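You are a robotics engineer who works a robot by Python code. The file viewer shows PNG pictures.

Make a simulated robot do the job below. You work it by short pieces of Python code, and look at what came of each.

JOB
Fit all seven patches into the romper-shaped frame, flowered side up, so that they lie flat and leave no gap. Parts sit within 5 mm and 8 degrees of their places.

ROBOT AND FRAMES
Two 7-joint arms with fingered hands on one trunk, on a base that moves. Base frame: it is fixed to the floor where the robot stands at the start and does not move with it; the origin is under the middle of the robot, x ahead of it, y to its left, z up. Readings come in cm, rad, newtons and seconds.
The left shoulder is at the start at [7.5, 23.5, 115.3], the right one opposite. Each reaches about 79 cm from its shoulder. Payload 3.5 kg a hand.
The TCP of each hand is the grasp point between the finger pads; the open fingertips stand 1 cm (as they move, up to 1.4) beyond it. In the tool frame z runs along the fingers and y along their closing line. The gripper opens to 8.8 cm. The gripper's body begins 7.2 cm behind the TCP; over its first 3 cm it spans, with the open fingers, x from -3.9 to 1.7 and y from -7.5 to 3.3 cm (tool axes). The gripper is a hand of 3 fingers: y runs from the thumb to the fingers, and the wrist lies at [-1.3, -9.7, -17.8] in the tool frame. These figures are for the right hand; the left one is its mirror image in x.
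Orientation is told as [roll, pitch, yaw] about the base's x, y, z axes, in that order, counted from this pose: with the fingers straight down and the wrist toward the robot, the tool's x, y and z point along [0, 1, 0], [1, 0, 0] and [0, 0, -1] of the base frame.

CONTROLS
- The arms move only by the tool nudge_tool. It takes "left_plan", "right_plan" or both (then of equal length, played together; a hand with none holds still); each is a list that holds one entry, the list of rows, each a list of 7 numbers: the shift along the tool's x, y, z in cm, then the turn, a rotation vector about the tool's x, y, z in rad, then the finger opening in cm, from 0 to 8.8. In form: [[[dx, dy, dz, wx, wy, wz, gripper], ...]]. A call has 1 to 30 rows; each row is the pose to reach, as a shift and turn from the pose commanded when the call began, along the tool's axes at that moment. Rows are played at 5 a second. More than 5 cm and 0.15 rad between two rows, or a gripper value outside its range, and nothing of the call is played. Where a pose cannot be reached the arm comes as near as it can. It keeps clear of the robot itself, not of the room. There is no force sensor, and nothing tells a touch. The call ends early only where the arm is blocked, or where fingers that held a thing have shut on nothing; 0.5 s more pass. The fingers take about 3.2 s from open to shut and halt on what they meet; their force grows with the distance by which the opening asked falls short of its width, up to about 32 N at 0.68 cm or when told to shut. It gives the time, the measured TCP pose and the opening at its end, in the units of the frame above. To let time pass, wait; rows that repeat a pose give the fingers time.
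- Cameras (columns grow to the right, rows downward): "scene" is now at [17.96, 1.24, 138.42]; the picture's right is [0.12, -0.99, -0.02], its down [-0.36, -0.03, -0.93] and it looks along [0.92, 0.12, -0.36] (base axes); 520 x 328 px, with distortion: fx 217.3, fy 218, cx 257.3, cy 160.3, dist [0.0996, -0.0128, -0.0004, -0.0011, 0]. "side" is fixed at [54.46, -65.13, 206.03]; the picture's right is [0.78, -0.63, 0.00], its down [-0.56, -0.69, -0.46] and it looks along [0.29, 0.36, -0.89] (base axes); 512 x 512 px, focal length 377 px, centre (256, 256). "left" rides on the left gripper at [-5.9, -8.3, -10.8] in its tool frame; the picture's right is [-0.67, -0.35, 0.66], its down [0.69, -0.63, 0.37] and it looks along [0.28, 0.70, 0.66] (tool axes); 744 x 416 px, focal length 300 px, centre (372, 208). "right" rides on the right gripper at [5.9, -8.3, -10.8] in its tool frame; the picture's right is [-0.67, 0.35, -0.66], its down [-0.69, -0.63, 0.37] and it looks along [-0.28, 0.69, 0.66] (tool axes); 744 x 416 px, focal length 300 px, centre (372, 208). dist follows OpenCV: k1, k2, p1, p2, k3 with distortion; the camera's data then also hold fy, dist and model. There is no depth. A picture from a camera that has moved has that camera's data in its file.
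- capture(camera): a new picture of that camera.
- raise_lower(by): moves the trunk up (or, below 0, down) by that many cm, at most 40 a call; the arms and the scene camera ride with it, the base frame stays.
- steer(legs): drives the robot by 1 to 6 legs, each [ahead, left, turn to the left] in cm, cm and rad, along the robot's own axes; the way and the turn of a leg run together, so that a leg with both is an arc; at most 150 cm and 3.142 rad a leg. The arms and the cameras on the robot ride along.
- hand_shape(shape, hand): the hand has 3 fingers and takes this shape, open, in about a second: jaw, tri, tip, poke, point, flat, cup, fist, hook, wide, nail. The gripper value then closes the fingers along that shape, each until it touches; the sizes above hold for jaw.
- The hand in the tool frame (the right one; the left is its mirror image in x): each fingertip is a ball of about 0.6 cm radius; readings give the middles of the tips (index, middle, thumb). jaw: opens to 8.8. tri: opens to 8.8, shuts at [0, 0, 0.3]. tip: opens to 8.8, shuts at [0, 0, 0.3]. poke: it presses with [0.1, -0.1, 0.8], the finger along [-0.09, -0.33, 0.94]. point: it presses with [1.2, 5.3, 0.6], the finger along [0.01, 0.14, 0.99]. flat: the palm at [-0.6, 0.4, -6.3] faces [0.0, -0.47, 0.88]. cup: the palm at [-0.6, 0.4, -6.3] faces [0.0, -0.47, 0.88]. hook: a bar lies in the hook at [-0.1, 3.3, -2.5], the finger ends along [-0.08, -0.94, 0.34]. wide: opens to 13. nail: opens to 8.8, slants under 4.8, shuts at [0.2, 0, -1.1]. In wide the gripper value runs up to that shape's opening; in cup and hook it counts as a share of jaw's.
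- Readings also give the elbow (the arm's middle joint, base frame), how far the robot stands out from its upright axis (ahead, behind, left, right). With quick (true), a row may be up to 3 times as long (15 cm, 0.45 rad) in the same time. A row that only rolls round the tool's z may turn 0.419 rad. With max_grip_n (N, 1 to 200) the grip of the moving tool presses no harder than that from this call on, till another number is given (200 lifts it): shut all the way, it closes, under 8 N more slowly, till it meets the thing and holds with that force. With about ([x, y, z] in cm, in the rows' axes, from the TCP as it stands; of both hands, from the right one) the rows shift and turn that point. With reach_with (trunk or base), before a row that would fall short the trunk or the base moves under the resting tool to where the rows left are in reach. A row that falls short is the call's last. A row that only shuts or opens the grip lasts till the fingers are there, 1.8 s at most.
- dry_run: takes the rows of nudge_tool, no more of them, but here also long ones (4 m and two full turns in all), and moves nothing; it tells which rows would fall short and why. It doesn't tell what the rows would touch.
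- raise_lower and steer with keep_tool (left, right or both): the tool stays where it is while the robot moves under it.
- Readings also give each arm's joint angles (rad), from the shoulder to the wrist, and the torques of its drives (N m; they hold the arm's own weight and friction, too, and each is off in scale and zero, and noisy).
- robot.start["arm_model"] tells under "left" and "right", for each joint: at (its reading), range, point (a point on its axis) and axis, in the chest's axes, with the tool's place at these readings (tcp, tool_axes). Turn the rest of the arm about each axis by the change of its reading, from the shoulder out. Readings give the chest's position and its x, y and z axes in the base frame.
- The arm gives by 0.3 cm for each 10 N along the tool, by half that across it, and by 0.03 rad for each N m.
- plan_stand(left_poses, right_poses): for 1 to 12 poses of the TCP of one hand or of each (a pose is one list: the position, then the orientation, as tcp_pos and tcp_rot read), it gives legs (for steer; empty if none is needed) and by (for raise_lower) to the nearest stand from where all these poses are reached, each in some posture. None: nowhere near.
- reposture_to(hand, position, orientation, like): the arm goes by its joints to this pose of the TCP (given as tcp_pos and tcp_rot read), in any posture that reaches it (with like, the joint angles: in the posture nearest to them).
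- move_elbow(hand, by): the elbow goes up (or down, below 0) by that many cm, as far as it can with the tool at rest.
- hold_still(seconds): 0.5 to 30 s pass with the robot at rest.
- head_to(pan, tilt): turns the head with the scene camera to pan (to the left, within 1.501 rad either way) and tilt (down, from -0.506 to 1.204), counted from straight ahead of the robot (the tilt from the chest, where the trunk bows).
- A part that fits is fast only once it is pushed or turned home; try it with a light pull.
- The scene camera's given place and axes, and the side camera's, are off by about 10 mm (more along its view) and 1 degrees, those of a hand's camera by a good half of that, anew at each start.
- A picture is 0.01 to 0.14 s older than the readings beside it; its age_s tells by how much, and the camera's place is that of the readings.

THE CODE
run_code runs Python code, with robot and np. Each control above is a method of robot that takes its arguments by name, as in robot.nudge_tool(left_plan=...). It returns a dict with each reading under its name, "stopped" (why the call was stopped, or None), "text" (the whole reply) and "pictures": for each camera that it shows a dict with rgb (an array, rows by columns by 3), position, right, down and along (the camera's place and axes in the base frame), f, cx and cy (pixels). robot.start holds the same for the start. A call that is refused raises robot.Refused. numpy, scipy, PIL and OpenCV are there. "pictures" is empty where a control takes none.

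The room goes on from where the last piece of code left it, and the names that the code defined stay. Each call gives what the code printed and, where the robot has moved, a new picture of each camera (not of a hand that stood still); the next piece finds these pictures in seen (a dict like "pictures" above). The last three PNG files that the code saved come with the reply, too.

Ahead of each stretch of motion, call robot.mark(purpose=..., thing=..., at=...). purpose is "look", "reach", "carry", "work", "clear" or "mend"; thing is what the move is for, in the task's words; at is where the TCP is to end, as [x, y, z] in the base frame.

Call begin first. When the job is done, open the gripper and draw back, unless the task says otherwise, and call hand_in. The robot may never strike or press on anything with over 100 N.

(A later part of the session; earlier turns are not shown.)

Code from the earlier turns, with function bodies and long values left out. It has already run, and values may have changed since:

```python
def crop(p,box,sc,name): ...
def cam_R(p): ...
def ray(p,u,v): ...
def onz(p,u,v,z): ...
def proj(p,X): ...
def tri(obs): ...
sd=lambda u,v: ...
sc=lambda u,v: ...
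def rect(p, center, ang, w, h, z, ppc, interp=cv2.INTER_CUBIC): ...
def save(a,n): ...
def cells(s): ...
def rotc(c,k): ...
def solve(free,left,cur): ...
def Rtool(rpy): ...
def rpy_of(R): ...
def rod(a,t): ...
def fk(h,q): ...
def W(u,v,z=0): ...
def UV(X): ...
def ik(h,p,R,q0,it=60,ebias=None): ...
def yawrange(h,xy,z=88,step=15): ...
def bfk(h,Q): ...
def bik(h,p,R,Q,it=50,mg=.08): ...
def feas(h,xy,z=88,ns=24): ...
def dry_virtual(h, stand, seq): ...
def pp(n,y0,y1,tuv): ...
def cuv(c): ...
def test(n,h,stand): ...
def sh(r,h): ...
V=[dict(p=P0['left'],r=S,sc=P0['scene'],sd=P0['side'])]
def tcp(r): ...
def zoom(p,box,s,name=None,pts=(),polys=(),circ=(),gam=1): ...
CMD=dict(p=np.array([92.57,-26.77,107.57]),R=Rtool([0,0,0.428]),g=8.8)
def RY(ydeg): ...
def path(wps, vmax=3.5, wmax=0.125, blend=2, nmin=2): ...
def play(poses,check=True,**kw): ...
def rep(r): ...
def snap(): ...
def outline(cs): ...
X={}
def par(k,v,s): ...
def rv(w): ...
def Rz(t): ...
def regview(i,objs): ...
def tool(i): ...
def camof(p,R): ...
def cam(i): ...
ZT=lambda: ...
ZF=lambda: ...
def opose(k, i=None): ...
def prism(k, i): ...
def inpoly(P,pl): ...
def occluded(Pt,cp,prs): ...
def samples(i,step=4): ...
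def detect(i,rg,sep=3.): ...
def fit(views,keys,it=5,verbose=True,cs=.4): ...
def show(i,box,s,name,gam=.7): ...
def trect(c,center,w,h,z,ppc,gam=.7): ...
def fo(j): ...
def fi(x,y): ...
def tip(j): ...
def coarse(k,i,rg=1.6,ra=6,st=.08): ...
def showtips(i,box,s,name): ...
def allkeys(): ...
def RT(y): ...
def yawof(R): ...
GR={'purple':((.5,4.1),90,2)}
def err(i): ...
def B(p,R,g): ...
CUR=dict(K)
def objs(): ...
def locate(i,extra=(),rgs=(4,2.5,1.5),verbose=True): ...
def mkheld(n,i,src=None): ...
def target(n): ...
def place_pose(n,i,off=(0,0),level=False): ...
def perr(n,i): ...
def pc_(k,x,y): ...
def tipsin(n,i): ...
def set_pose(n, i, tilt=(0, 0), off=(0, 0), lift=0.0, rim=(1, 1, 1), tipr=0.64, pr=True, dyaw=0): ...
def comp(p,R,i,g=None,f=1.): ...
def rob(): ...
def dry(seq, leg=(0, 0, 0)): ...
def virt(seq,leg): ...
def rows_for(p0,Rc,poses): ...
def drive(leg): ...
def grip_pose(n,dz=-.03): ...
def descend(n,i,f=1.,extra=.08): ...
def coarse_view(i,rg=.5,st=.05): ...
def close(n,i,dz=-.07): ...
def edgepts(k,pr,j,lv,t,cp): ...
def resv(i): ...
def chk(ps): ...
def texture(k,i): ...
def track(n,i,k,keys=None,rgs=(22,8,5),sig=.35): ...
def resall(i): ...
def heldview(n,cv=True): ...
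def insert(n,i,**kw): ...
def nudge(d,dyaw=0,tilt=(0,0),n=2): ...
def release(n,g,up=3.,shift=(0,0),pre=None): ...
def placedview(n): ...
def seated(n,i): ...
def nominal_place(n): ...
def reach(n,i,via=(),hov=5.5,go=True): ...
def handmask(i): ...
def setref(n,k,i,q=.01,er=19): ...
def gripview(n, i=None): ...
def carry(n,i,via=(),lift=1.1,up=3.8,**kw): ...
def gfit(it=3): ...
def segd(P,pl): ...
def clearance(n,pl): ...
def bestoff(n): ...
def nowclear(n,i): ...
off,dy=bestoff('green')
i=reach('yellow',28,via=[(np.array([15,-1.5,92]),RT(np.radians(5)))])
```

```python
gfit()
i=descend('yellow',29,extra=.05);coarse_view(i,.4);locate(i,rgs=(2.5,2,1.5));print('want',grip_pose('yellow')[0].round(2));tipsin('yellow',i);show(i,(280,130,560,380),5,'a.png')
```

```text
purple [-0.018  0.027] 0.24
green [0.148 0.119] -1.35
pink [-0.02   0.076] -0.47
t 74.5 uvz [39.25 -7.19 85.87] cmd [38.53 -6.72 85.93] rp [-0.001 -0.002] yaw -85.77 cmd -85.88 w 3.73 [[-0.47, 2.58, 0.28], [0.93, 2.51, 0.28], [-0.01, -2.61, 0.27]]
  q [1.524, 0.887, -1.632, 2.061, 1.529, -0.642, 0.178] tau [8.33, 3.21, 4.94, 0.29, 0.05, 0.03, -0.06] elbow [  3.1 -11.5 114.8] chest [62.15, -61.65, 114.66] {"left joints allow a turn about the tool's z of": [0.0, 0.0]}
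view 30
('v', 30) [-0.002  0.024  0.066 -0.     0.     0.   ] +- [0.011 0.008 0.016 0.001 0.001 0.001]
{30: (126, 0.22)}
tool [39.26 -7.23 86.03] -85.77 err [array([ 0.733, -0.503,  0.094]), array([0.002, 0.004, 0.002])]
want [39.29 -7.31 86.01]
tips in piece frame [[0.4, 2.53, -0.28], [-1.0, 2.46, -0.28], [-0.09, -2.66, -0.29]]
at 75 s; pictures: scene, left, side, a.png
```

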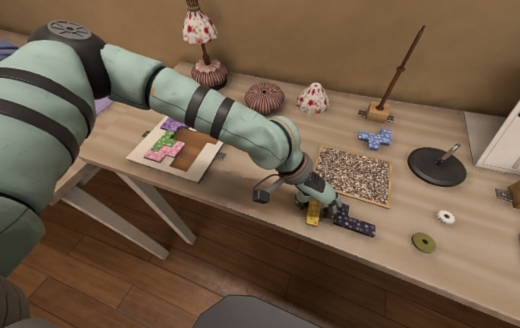

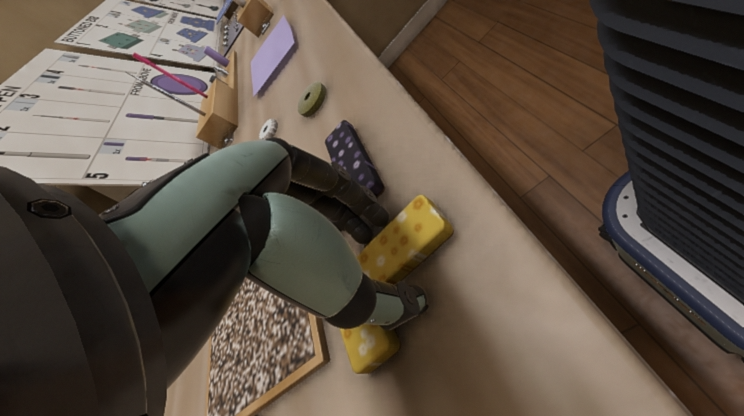

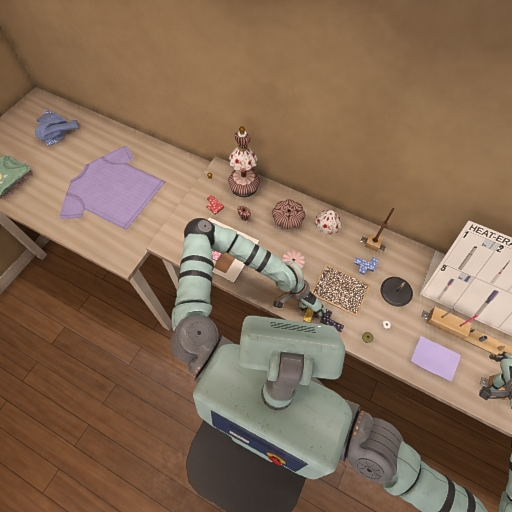

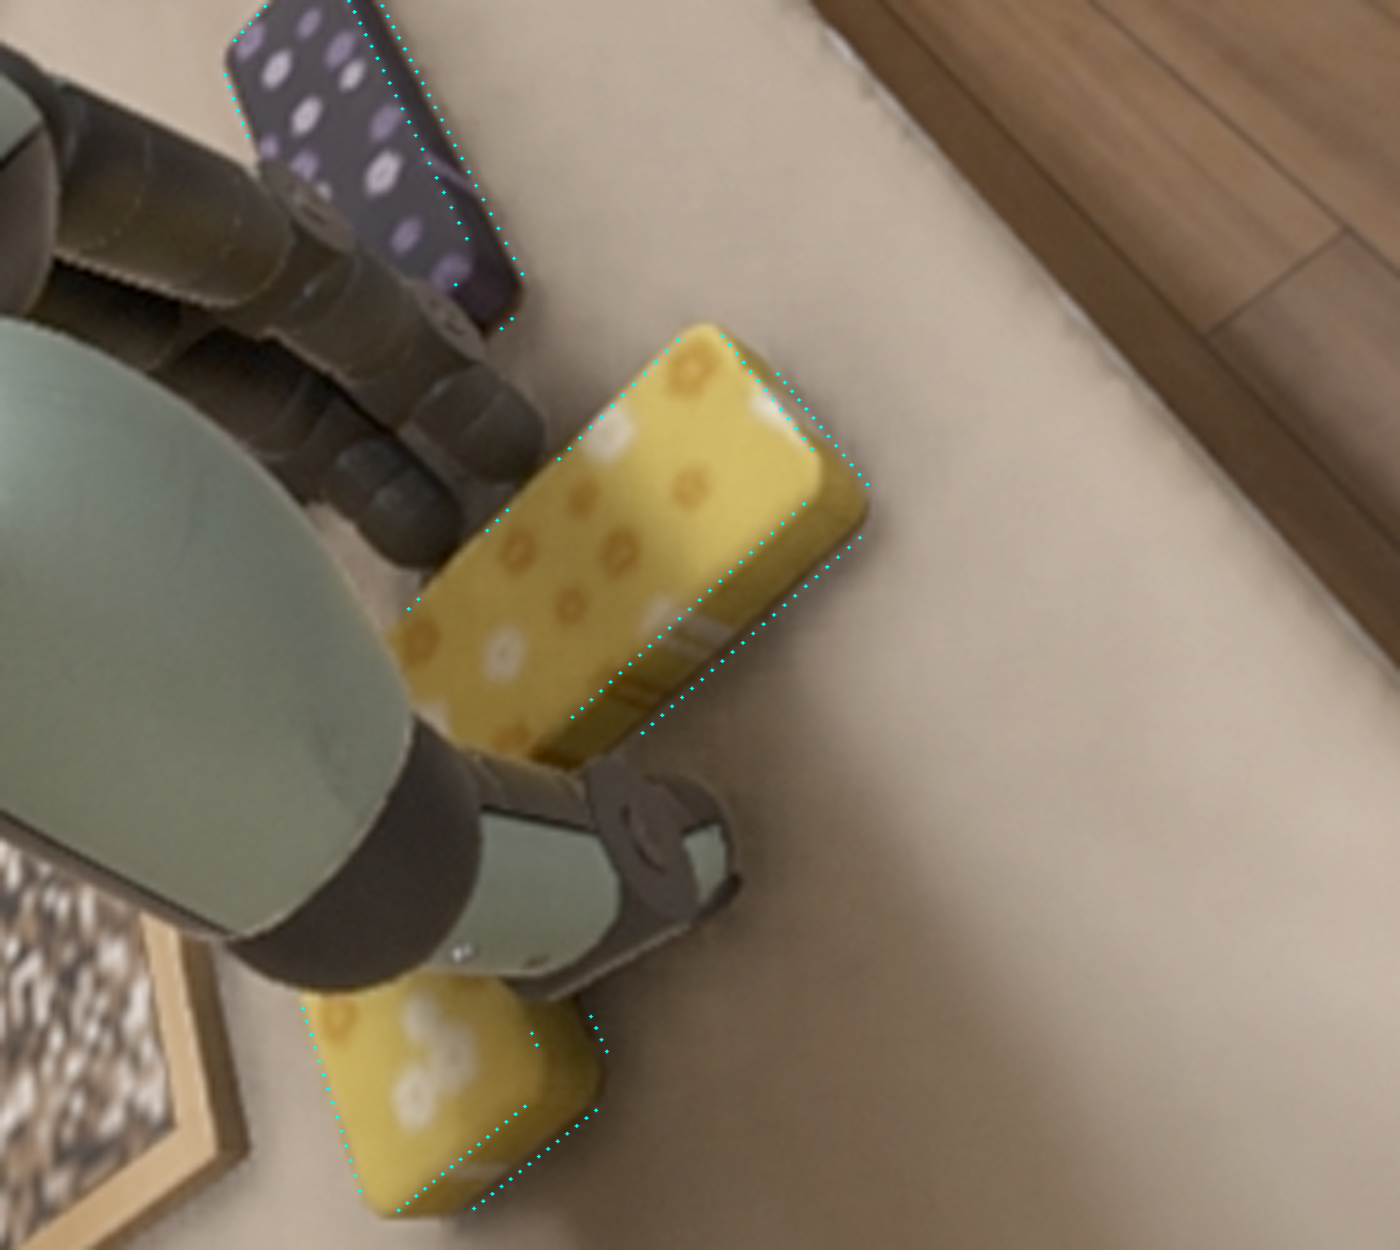

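```python
def close0():
    a,b=CMD['p'],CMD['R'];play([(a,b,CMD['g']-.7),(a,b,0),(a,b,0)],max_grip_n=6);snap()
close0();i=gripview('yellow');show(i,(280,130,560,380),5,'a.png');off,dy=bestoff('yellow')
```

```text
t 75.8 uvz [39.27 -7.16 85.82] cmd [38.53 -6.72 85.93] rp [-0.001 -0.002] yaw -85.77 cmd -85.88 w 2.53 [[-0.56, 1.77, 0.26], [0.87, 1.91, 0.27], [-0.15, -1.55, 0.17]]
  q [1.524, 0.888, -1.632, 2.061, 1.527, -0.642, 0.178] tau [8.0, 4.05, 5.1, 0.81, 0.02, -0.03, -0.03] elbow [  3.1 -11.5 114.8] chest [62.2, -61.66, 114.65] {"left joints allow a turn about the tool's z of": [0.0, 0.0]}
view 31
tool [39.3  -7.18 85.97] -85.77 err [array([ 0.776, -0.459,  0.038]), array([0.002, 0.004, 0.002])]
coarse ('yellow', 'h', 31) 15.3 [ 0.15 -0.    0.  ] 1
('v', 31) [ 0.023  0.039  0.056 -0.    -0.     0.   ] +- [0.043 0.018 0.034 0.001 0.001 0.001]
('yellow', 'h', 31) [ 1.083 -0.506 -0.058  0.001 -0.001  0.016] +- [0.009 0.012 0.015 0.003 0.003 0.003]
{31: (131, 0.22)}
tool [39.31 -7.18 85.97] -85.78 err [array([ 0.781, -0.46 ,  0.034]), array([0.002, 0.004, 0.002])]
yellow 23 features
yellow off [38.273 -9.148 -0.458] rot deg [  0.12  -0.22 -84.55] bottom over rim [-1.05 -1.05 -1.04 -1.03 -1.02 -1.03]
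tips in piece frame [[0.46, 1.6, -0.32], [-0.97, 1.76, -0.33], [-0.01, -1.71, -0.23]]
best ((np.float64(0.12), np.float64(0.04)), 0.6, {'frame': np.float64(0.08), 'purple': np.float64(0.19), 'green': np.float64(0.08), 'pink': np.float64(0.32)})
at 76 s; pictures: scene, left, side, a.png
```

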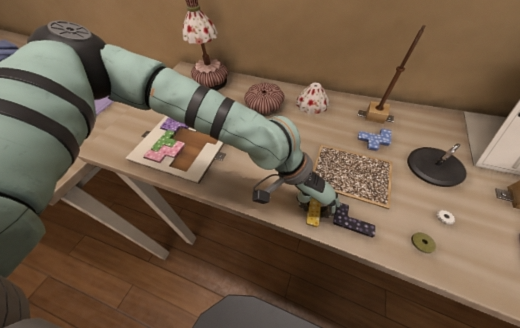

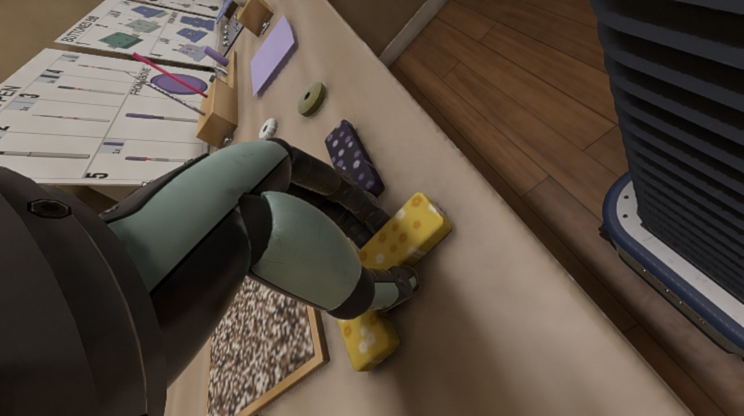

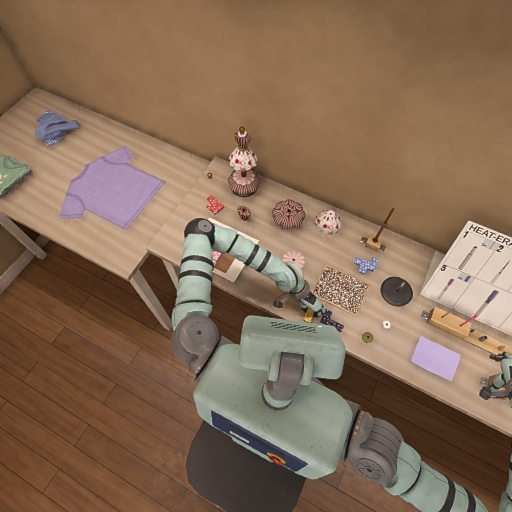

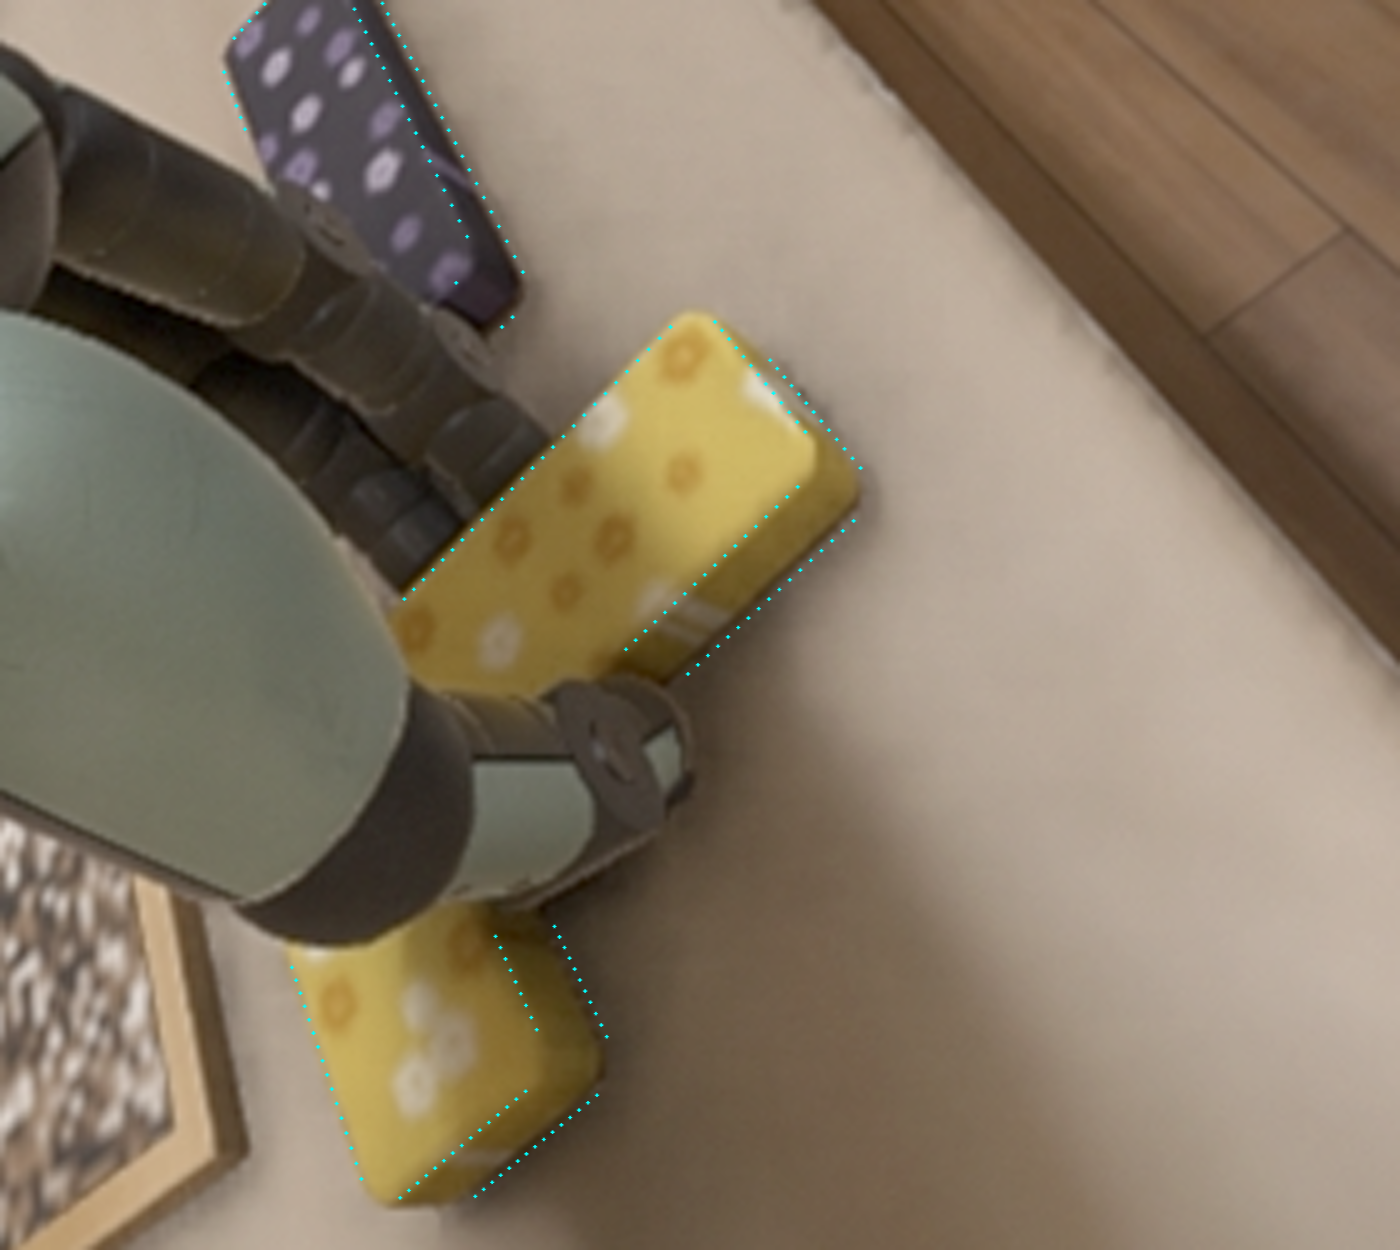

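```python
i=carry('yellow',31,rim=(1,1,0),off=(.22,.02),tilt=(2.5,0),lift=1.05)
if i:nowclear('yellow',i);show(i,(240,90,600,416),4,'a.png',gam=.55)
```

```text
tip clearance [1.05 1.05 1.53] bottom over floor [1.34 1.34 1.45 1.45 1.56 1.56]
19 ok
t 80.0 uvz [ 1.53  3.17 87.88] cmd [ 0.98  3.93 87.88] rp [-0.005 -0.037] yaw -1.15 cmd -1.33 w 2.3 [[-0.56, 1.77, 0.26], [0.91, 1.83, 0.4], [-0.04, -1.57, 0.17]]
  q [1.265, 1.677, -1.566, 1.998, 1.026, -0.627, 1.236] tau [5.57, 7.12, 5.99, -0.14, -0.12, 0.04, -0.01] elbow [-10.8 -29.8 119.9] chest [62.16, -61.53, 114.5] {"left joints allow a turn about the tool's z of": [0.175, -1.396]}
view 32
tracked 16 median px 0.59 [ 1.061 -0.544 -0.001  0.011 -0.004  0.028]
tool [ 1.57  3.1  87.9 ] -1.16 err [array([ 0.585, -0.837,  0.013]), array([-0.002, -0.003,  0.003])]
('v', 32) [ 0.034 -0.037 -0.038  0.001 -0.     0.   ] +- [0.003 0.005 0.004 0.001 0.    0.   ]
('yellow', 'h', 32) [ 1.061 -0.547 -0.011  0.016 -0.003  0.026] +- [0.007 0.009 0.012 0.004 0.005 0.003]
{32: (542, 0.1)}
tool [ 1.57  3.1  87.9 ] -1.16 err [array([ 0.586, -0.836,  0.013]), array([-0.002, -0.003,  0.003])]
yellow off [ 0.047 -0.433  1.4  ] rot deg [ 3.09 -0.49  0.62] bottom over rim [0.63 0.65 0.79 0.83 0.96 0.9 ]
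tips in piece frame [[0.46, 1.62, -0.31], [-1.01, 1.72, -0.45], [-0.15, -1.7, -0.17]]
clearance {'frame': np.float64(0.5), 'purple': np.float64(0.23), 'green': np.float64(-0.32), 'pink': np.float64(0.1)}
at 80 s; pictures: scene, left, side, a.png
```

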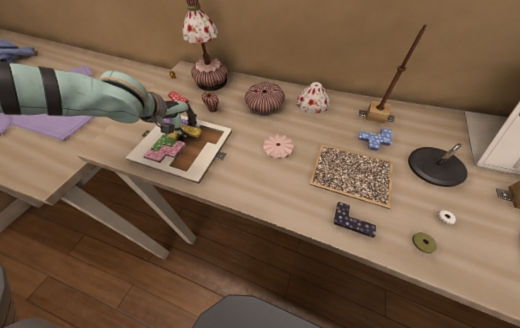

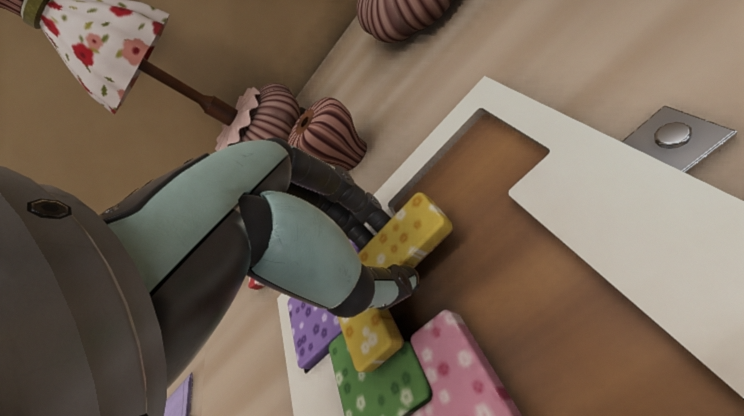

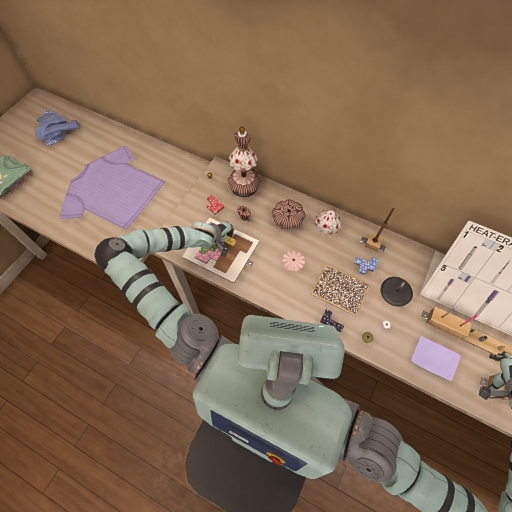

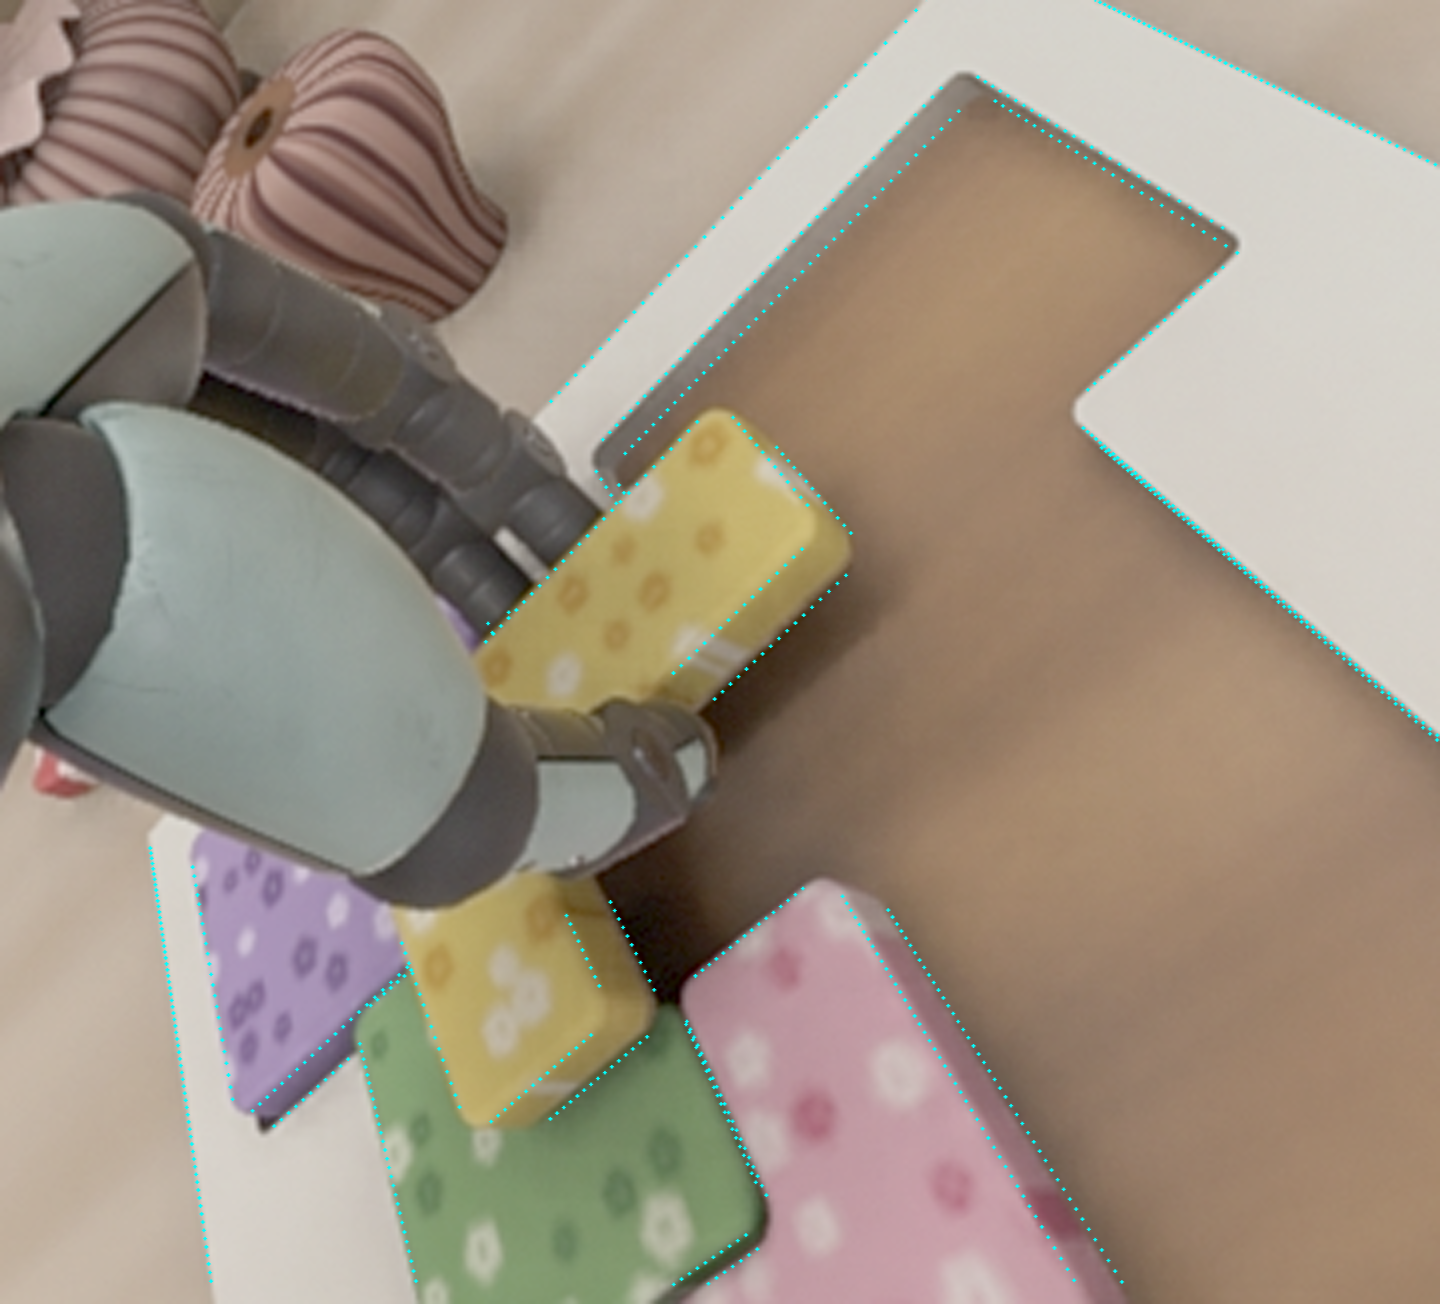

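```python
gfit()
p1,R1=set_pose('yellow',32,rim=(1,1,0),lift=.85,tilt=(3,-.4),off=(.25,.03),dyaw=.2)
play(path([comp(p1,R1,32)],vmax=1.));snap();i=heldview('yellow');nowclear('yellow',i);show(i,(240,90,600,416),4,'a.png',gam=.55)
```

```text
purple [-0.019  0.027] 0.2
green [0.14  0.121] -1.27
pink [-0.02   0.076] -0.5
tip clearance [0.92 0.85 1.42] bottom over floor [1.12 1.14 1.27 1.31 1.44 1.38]
t 80.9 uvz [ 1.76  3.75 87.83] cmd [ 1.18  4.34 87.79] rp [-0.002 -0.038] yaw -1.26 cmd -1.73 w 2.3 [[-0.56, 1.77, 0.26], [0.91, 1.83, 0.4], [-0.04, -1.57, 0.17]]
  q [1.271, 1.656, -1.562, 1.977, 1.038, -0.632, 1.227] tau [6.12, 6.68, 6.29, -0.3, -0.03, 0.12, -0.02] elbow [-10.8 -29.1 119.8] chest [62.17, -61.55, 114.5] {"left joints allow a turn about the tool's z of": [0.175, -1.396]}
view 33
tracked 17 median px 0.52 [ 1.072 -0.55   0.03   0.026 -0.029  0.026]
tool [ 1.74  3.75 87.82] -1.26 err [array([ 0.554, -0.598,  0.034]), array([-0.   , -0.003,  0.008])]
('v', 33) [ 0.036  0.02  -0.036  0.    -0.    -0.   ] +- [0.003 0.005 0.004 0.001 0.    0.   ]
('yellow', 'h', 33) [ 1.075 -0.548  0.028  0.027 -0.028  0.026] +- [0.007 0.009 0.013 0.004 0.005 0.003]
{33: (535, 0.11)}
tool [ 1.74  3.75 87.82] -1.26 err [array([ 0.556, -0.597,  0.032]), array([ 0.   , -0.003,  0.008])]
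yellow off [0.204 0.219 1.283] rot deg [ 3.76 -1.84  0.47] bottom over rim [0.4  0.48 0.65 0.81 0.97 0.73]
tips in piece frame [[0.46, 1.62, -0.34], [-1.01, 1.71, -0.44], [-0.14, -1.7, -0.15]]
clearance {'frame': np.float64(-0.16), 'purple': np.float64(-0.05), 'green': np.float64(0.21), 'pink': np.float64(0.44)}
at 81 s; pictures: scene, left, side, a.png
```

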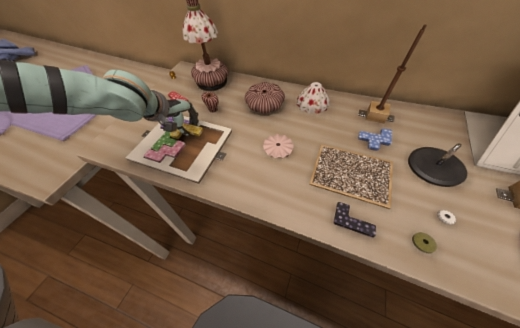

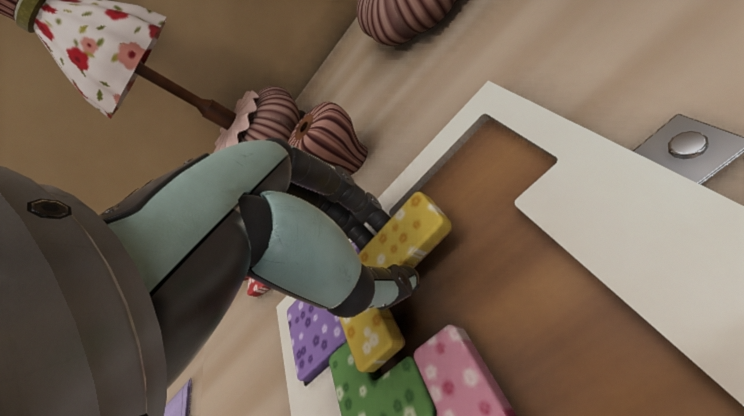

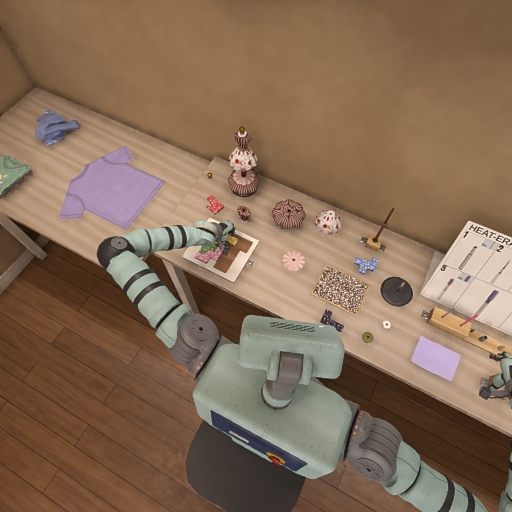

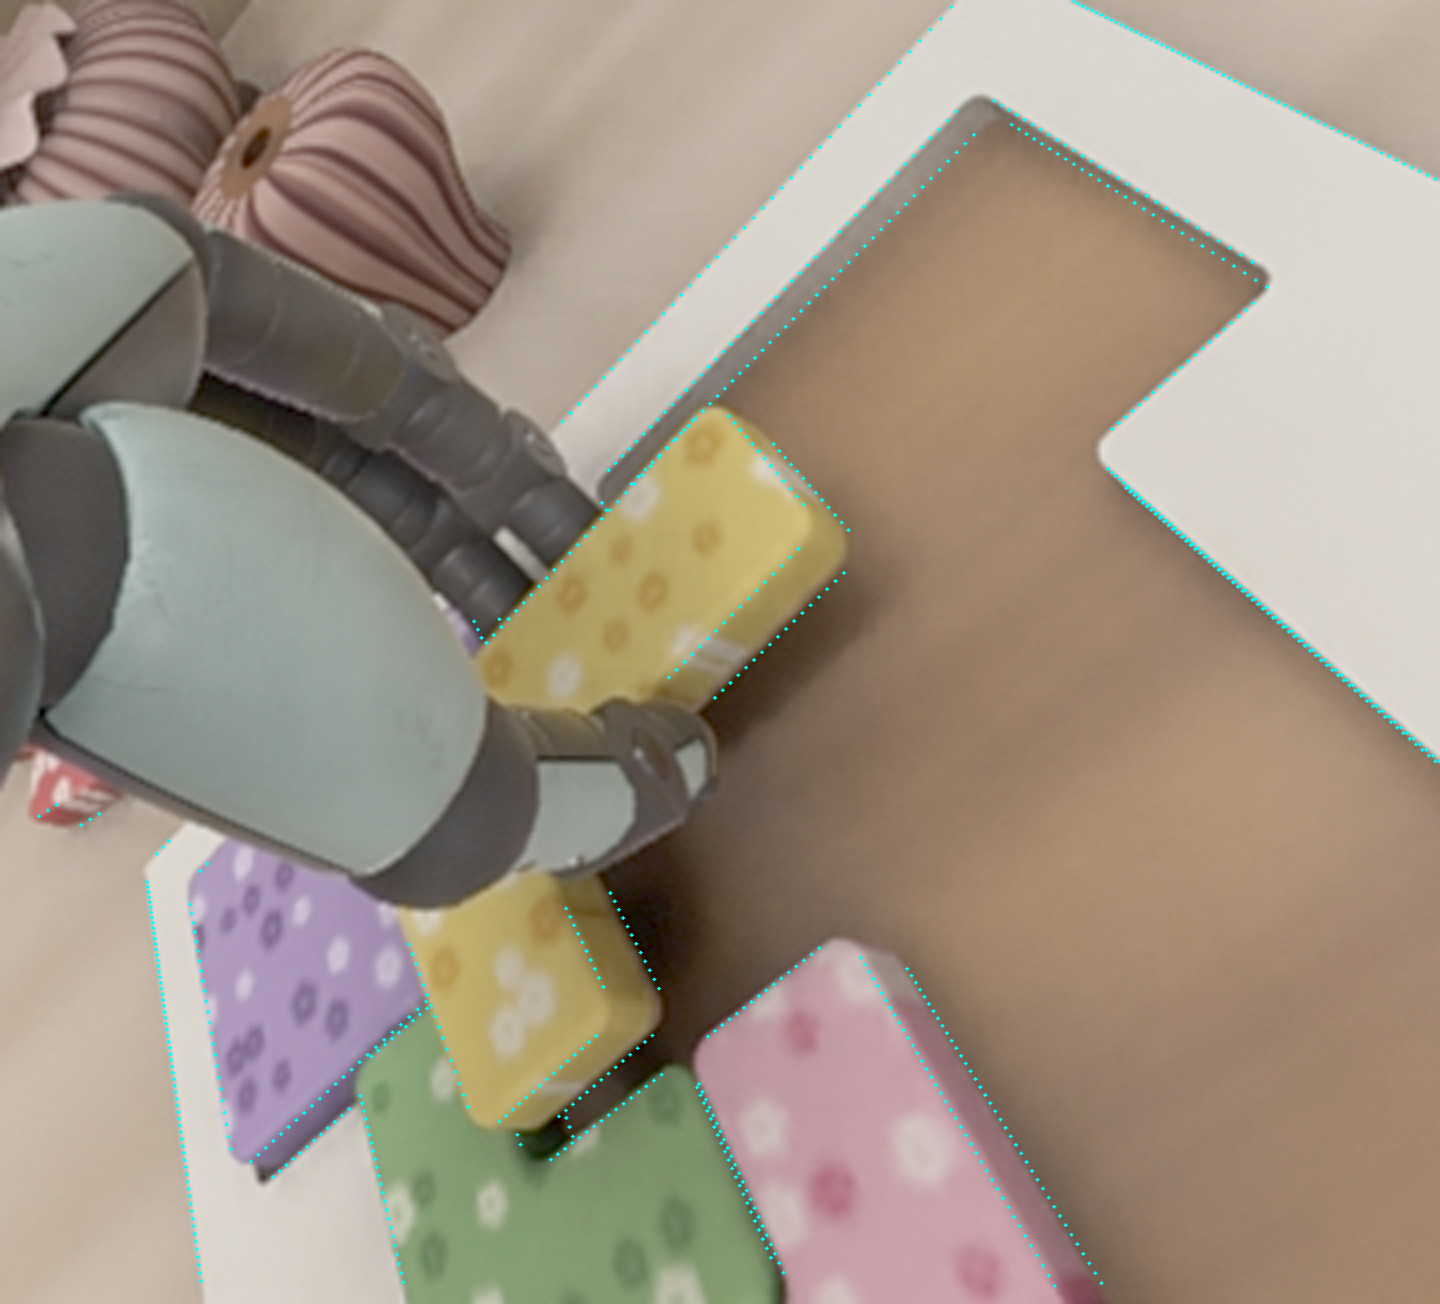

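```python
i=insert('yellow',33,rim=(1,1,0),tilt=(3.5,-1.0),off=(.22,.05),dyaw=.3,lift=.03);nowclear('yellow',i);show(i,(240,90,600,416),4,'a.png',gam=.55)
```

```text
tip clearance [0.08 0.03 0.6 ] bottom over floor [0.21 0.25 0.41 0.5  0.64 0.51]
t 81.8 uvz [ 1.86  3.47 87.08] cmd [ 1.19  4.12 86.94] rp [ 0.018 -0.04 ] yaw -1.78 cmd -1.91 w 2.3 [[-0.56, 1.77, 0.26], [1.0, 1.78, 0.36], [-0.09, -1.61, 0.17]]
  q [1.246, 1.646, -1.557, 1.984, 0.979, -0.641, 1.265] tau [5.2, 7.46, 5.04, -0.41, -0.01, -0.05, -0.06] elbow [-11.  -29.1 119.2] chest [62.16, -61.56, 114.5] {"left joints allow a turn about the tool's z of": [0.175, -1.396]}
view 34
tracked 15 median px 0.37 [ 1.074 -0.541  0.041  0.02  -0.011  0.041]
tool [ 1.84  3.48 87.  ] -1.78 err [array([ 0.651, -0.637,  0.06 ]), array([0.007, 0.002, 0.002])]
('v', 34) [-0.031  0.033 -0.1    0.001 -0.     0.   ] +- [0.003 0.005 0.004 0.001 0.    0.   ]
('yellow', 'h', 34) [ 1.071 -0.548  0.03   0.026 -0.015  0.036] +- [0.007 0.009 0.013 0.004 0.005 0.003]
{34: (531, 0.12)}
tool [ 1.84  3.48 86.99] -1.77 err [array([ 0.653, -0.637,  0.058]), array([0.007, 0.003, 0.002])]
yellow off [ 0.302 -0.036  0.478] rot deg [3.84 0.   0.58] bottom over rim [-0.31 -0.31 -0.14 -0.14  0.03  0.03]
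tips in piece frame [[0.49, 1.6, -0.32], [-1.07, 1.66, -0.39], [-0.1, -1.76, -0.13]]
clearance {'frame': np.float64(0.09), 'purple': np.float64(0.21), 'green': np.float64(0.1), 'pink': np.float64(0.19)}
at 82 s; pictures: scene, left, side, a.png
```

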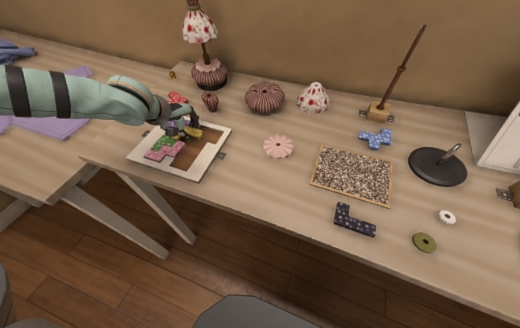

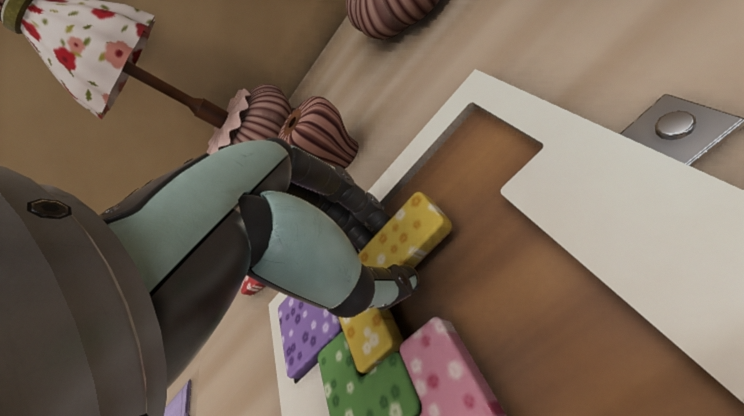

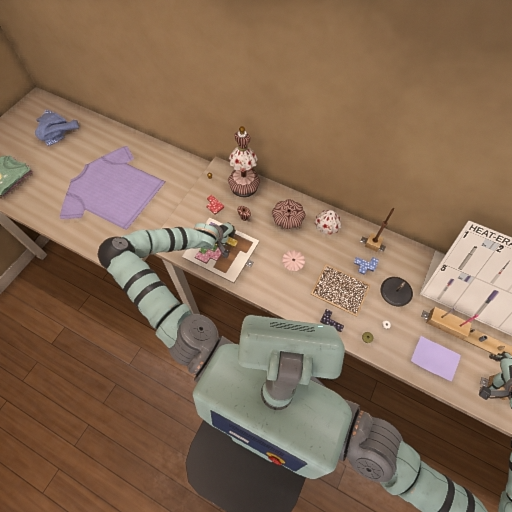

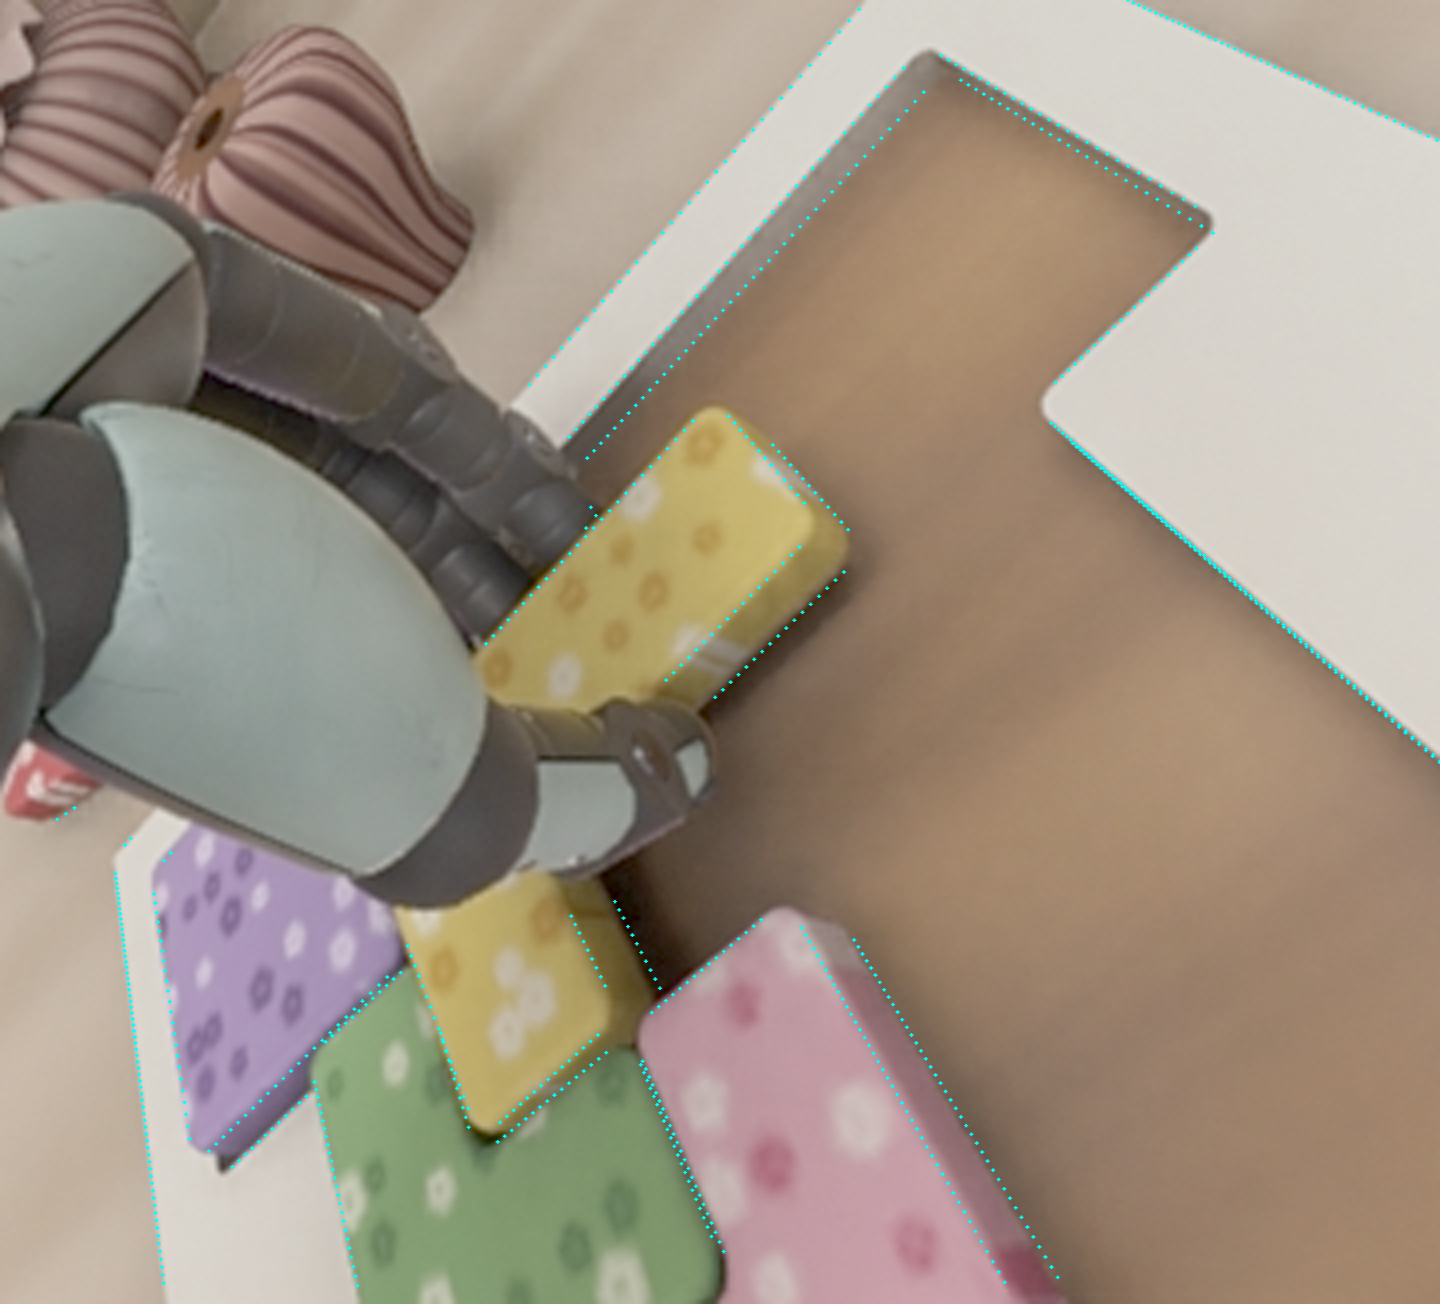

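```python
robot.mark(purpose='work',thing='yellow patch',at=[float(x) for x in W(*(tool(34)[0]+[-.36,0,0]))])
def renew(n,i):
    k=(n,'f',i);par(k,X[CUR[n]].copy(),[.3,.3,.1]);CUR[n]=k;return k
nudge([-.36,.02,.03],-.3);kg=renew('green',len(V)-1);i=heldview('yellow');coarse(kg,i,rg=.3,ra=2,st=.03);locate(i,[kg,CUR['yellow']],rgs=(2,1.5));perr('green',i);perr('yellow',i);nowclear('yellow',i);show(i,(240,90,600,416),4,'a.png',gam=.55)
```

```text
t 82.5 uvz [ 1.43  3.42 87.04] cmd [ 0.83  4.14 86.97] rp [ 0.018 -0.04 ] yaw -1.78 cmd -2.21 w 2.3 [[-0.56, 1.77, 0.26], [1.0, 1.78, 0.36], [-0.09, -1.61, 0.17]]
  q [1.244, 1.653, -1.56, 1.976, 0.988, -0.627, 1.243] tau [5.32, 8.0, 5.28, -0.65, -0.04, -0.12, -0.06] elbow [-11.1 -29.  119.5] chest [62.16, -61.58, 114.5] {"left joints allow a turn about the tool's z of": [0.175, -1.396]}
view 35
tracked 16 median px 0.49 [ 1.07  -0.544  0.034  0.017 -0.016  0.038]
tool [ 1.39  3.44 87.01] -1.8 err [array([ 0.569, -0.704,  0.044]), array([0.006, 0.002, 0.007])]
('v', 35) [-0.045  0.025  0.     0.    -0.     0.   ] +- [0.003 0.005 0.004 0.001 0.    0.   ]
('yellow', 'h', 35) [ 1.067 -0.55   0.023  0.024 -0.018  0.034] +- [0.007 0.009 0.012 0.004 0.005 0.003]
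{35: (533, 0.1)}
tool [ 1.4   3.44 87.01] -1.8 err [array([ 0.571, -0.703,  0.043]), array([0.006, 0.002, 0.007])]
yellow off [-0.136 -0.083  0.5  ] rot deg [ 3.68 -0.15  0.43] bottom over rim [-0.29 -0.28 -0.11 -0.1   0.05  0.04]
tips in piece frame [[0.48, 1.61, -0.32], [-1.08, 1.67, -0.39], [-0.1, -1.75, -0.14]]
coarse ('green', 'f', 35) 20.2 [-0.15  0.12  0.  ] 2
('v', 35) [-0.052  0.019  0.008 -0.001 -0.001 -0.   ] +- [0.003 0.005 0.004 0.001 0.    0.   ]
('green', 'f', 35) [-3.49  -1.25   0.005] +- [0.009 0.019 0.006]
('yellow', 'h', 35) [ 1.067 -0.551  0.022  0.024 -0.018  0.034] +- [0.007 0.009 0.012 0.004 0.005 0.003]
{35: (571, 0.09)}
tool [ 1.39  3.43 87.02] -1.83 err [array([ 0.564, -0.709,  0.051]), array([0.006, 0.002, 0.007])]
green off [-0.018  0.27   0.   ] rot deg [0.   0.   0.55] bottom over rim [-0.58 -0.58 -0.58 -0.58 -0.58 -0.58 -0.58 -0.58]
yellow off [-0.143 -0.09   0.507] rot deg [ 3.65 -0.18  0.42] bottom over rim [-0.28 -0.27 -0.11 -0.09  0.06  0.04]
clearance {'frame': np.float64(0.15), 'purple': np.float64(0.05), 'green': np.float64(-0.14), 'pink': np.float64(0.47)}
at 83 s; pictures: scene, left, side, a.png
```

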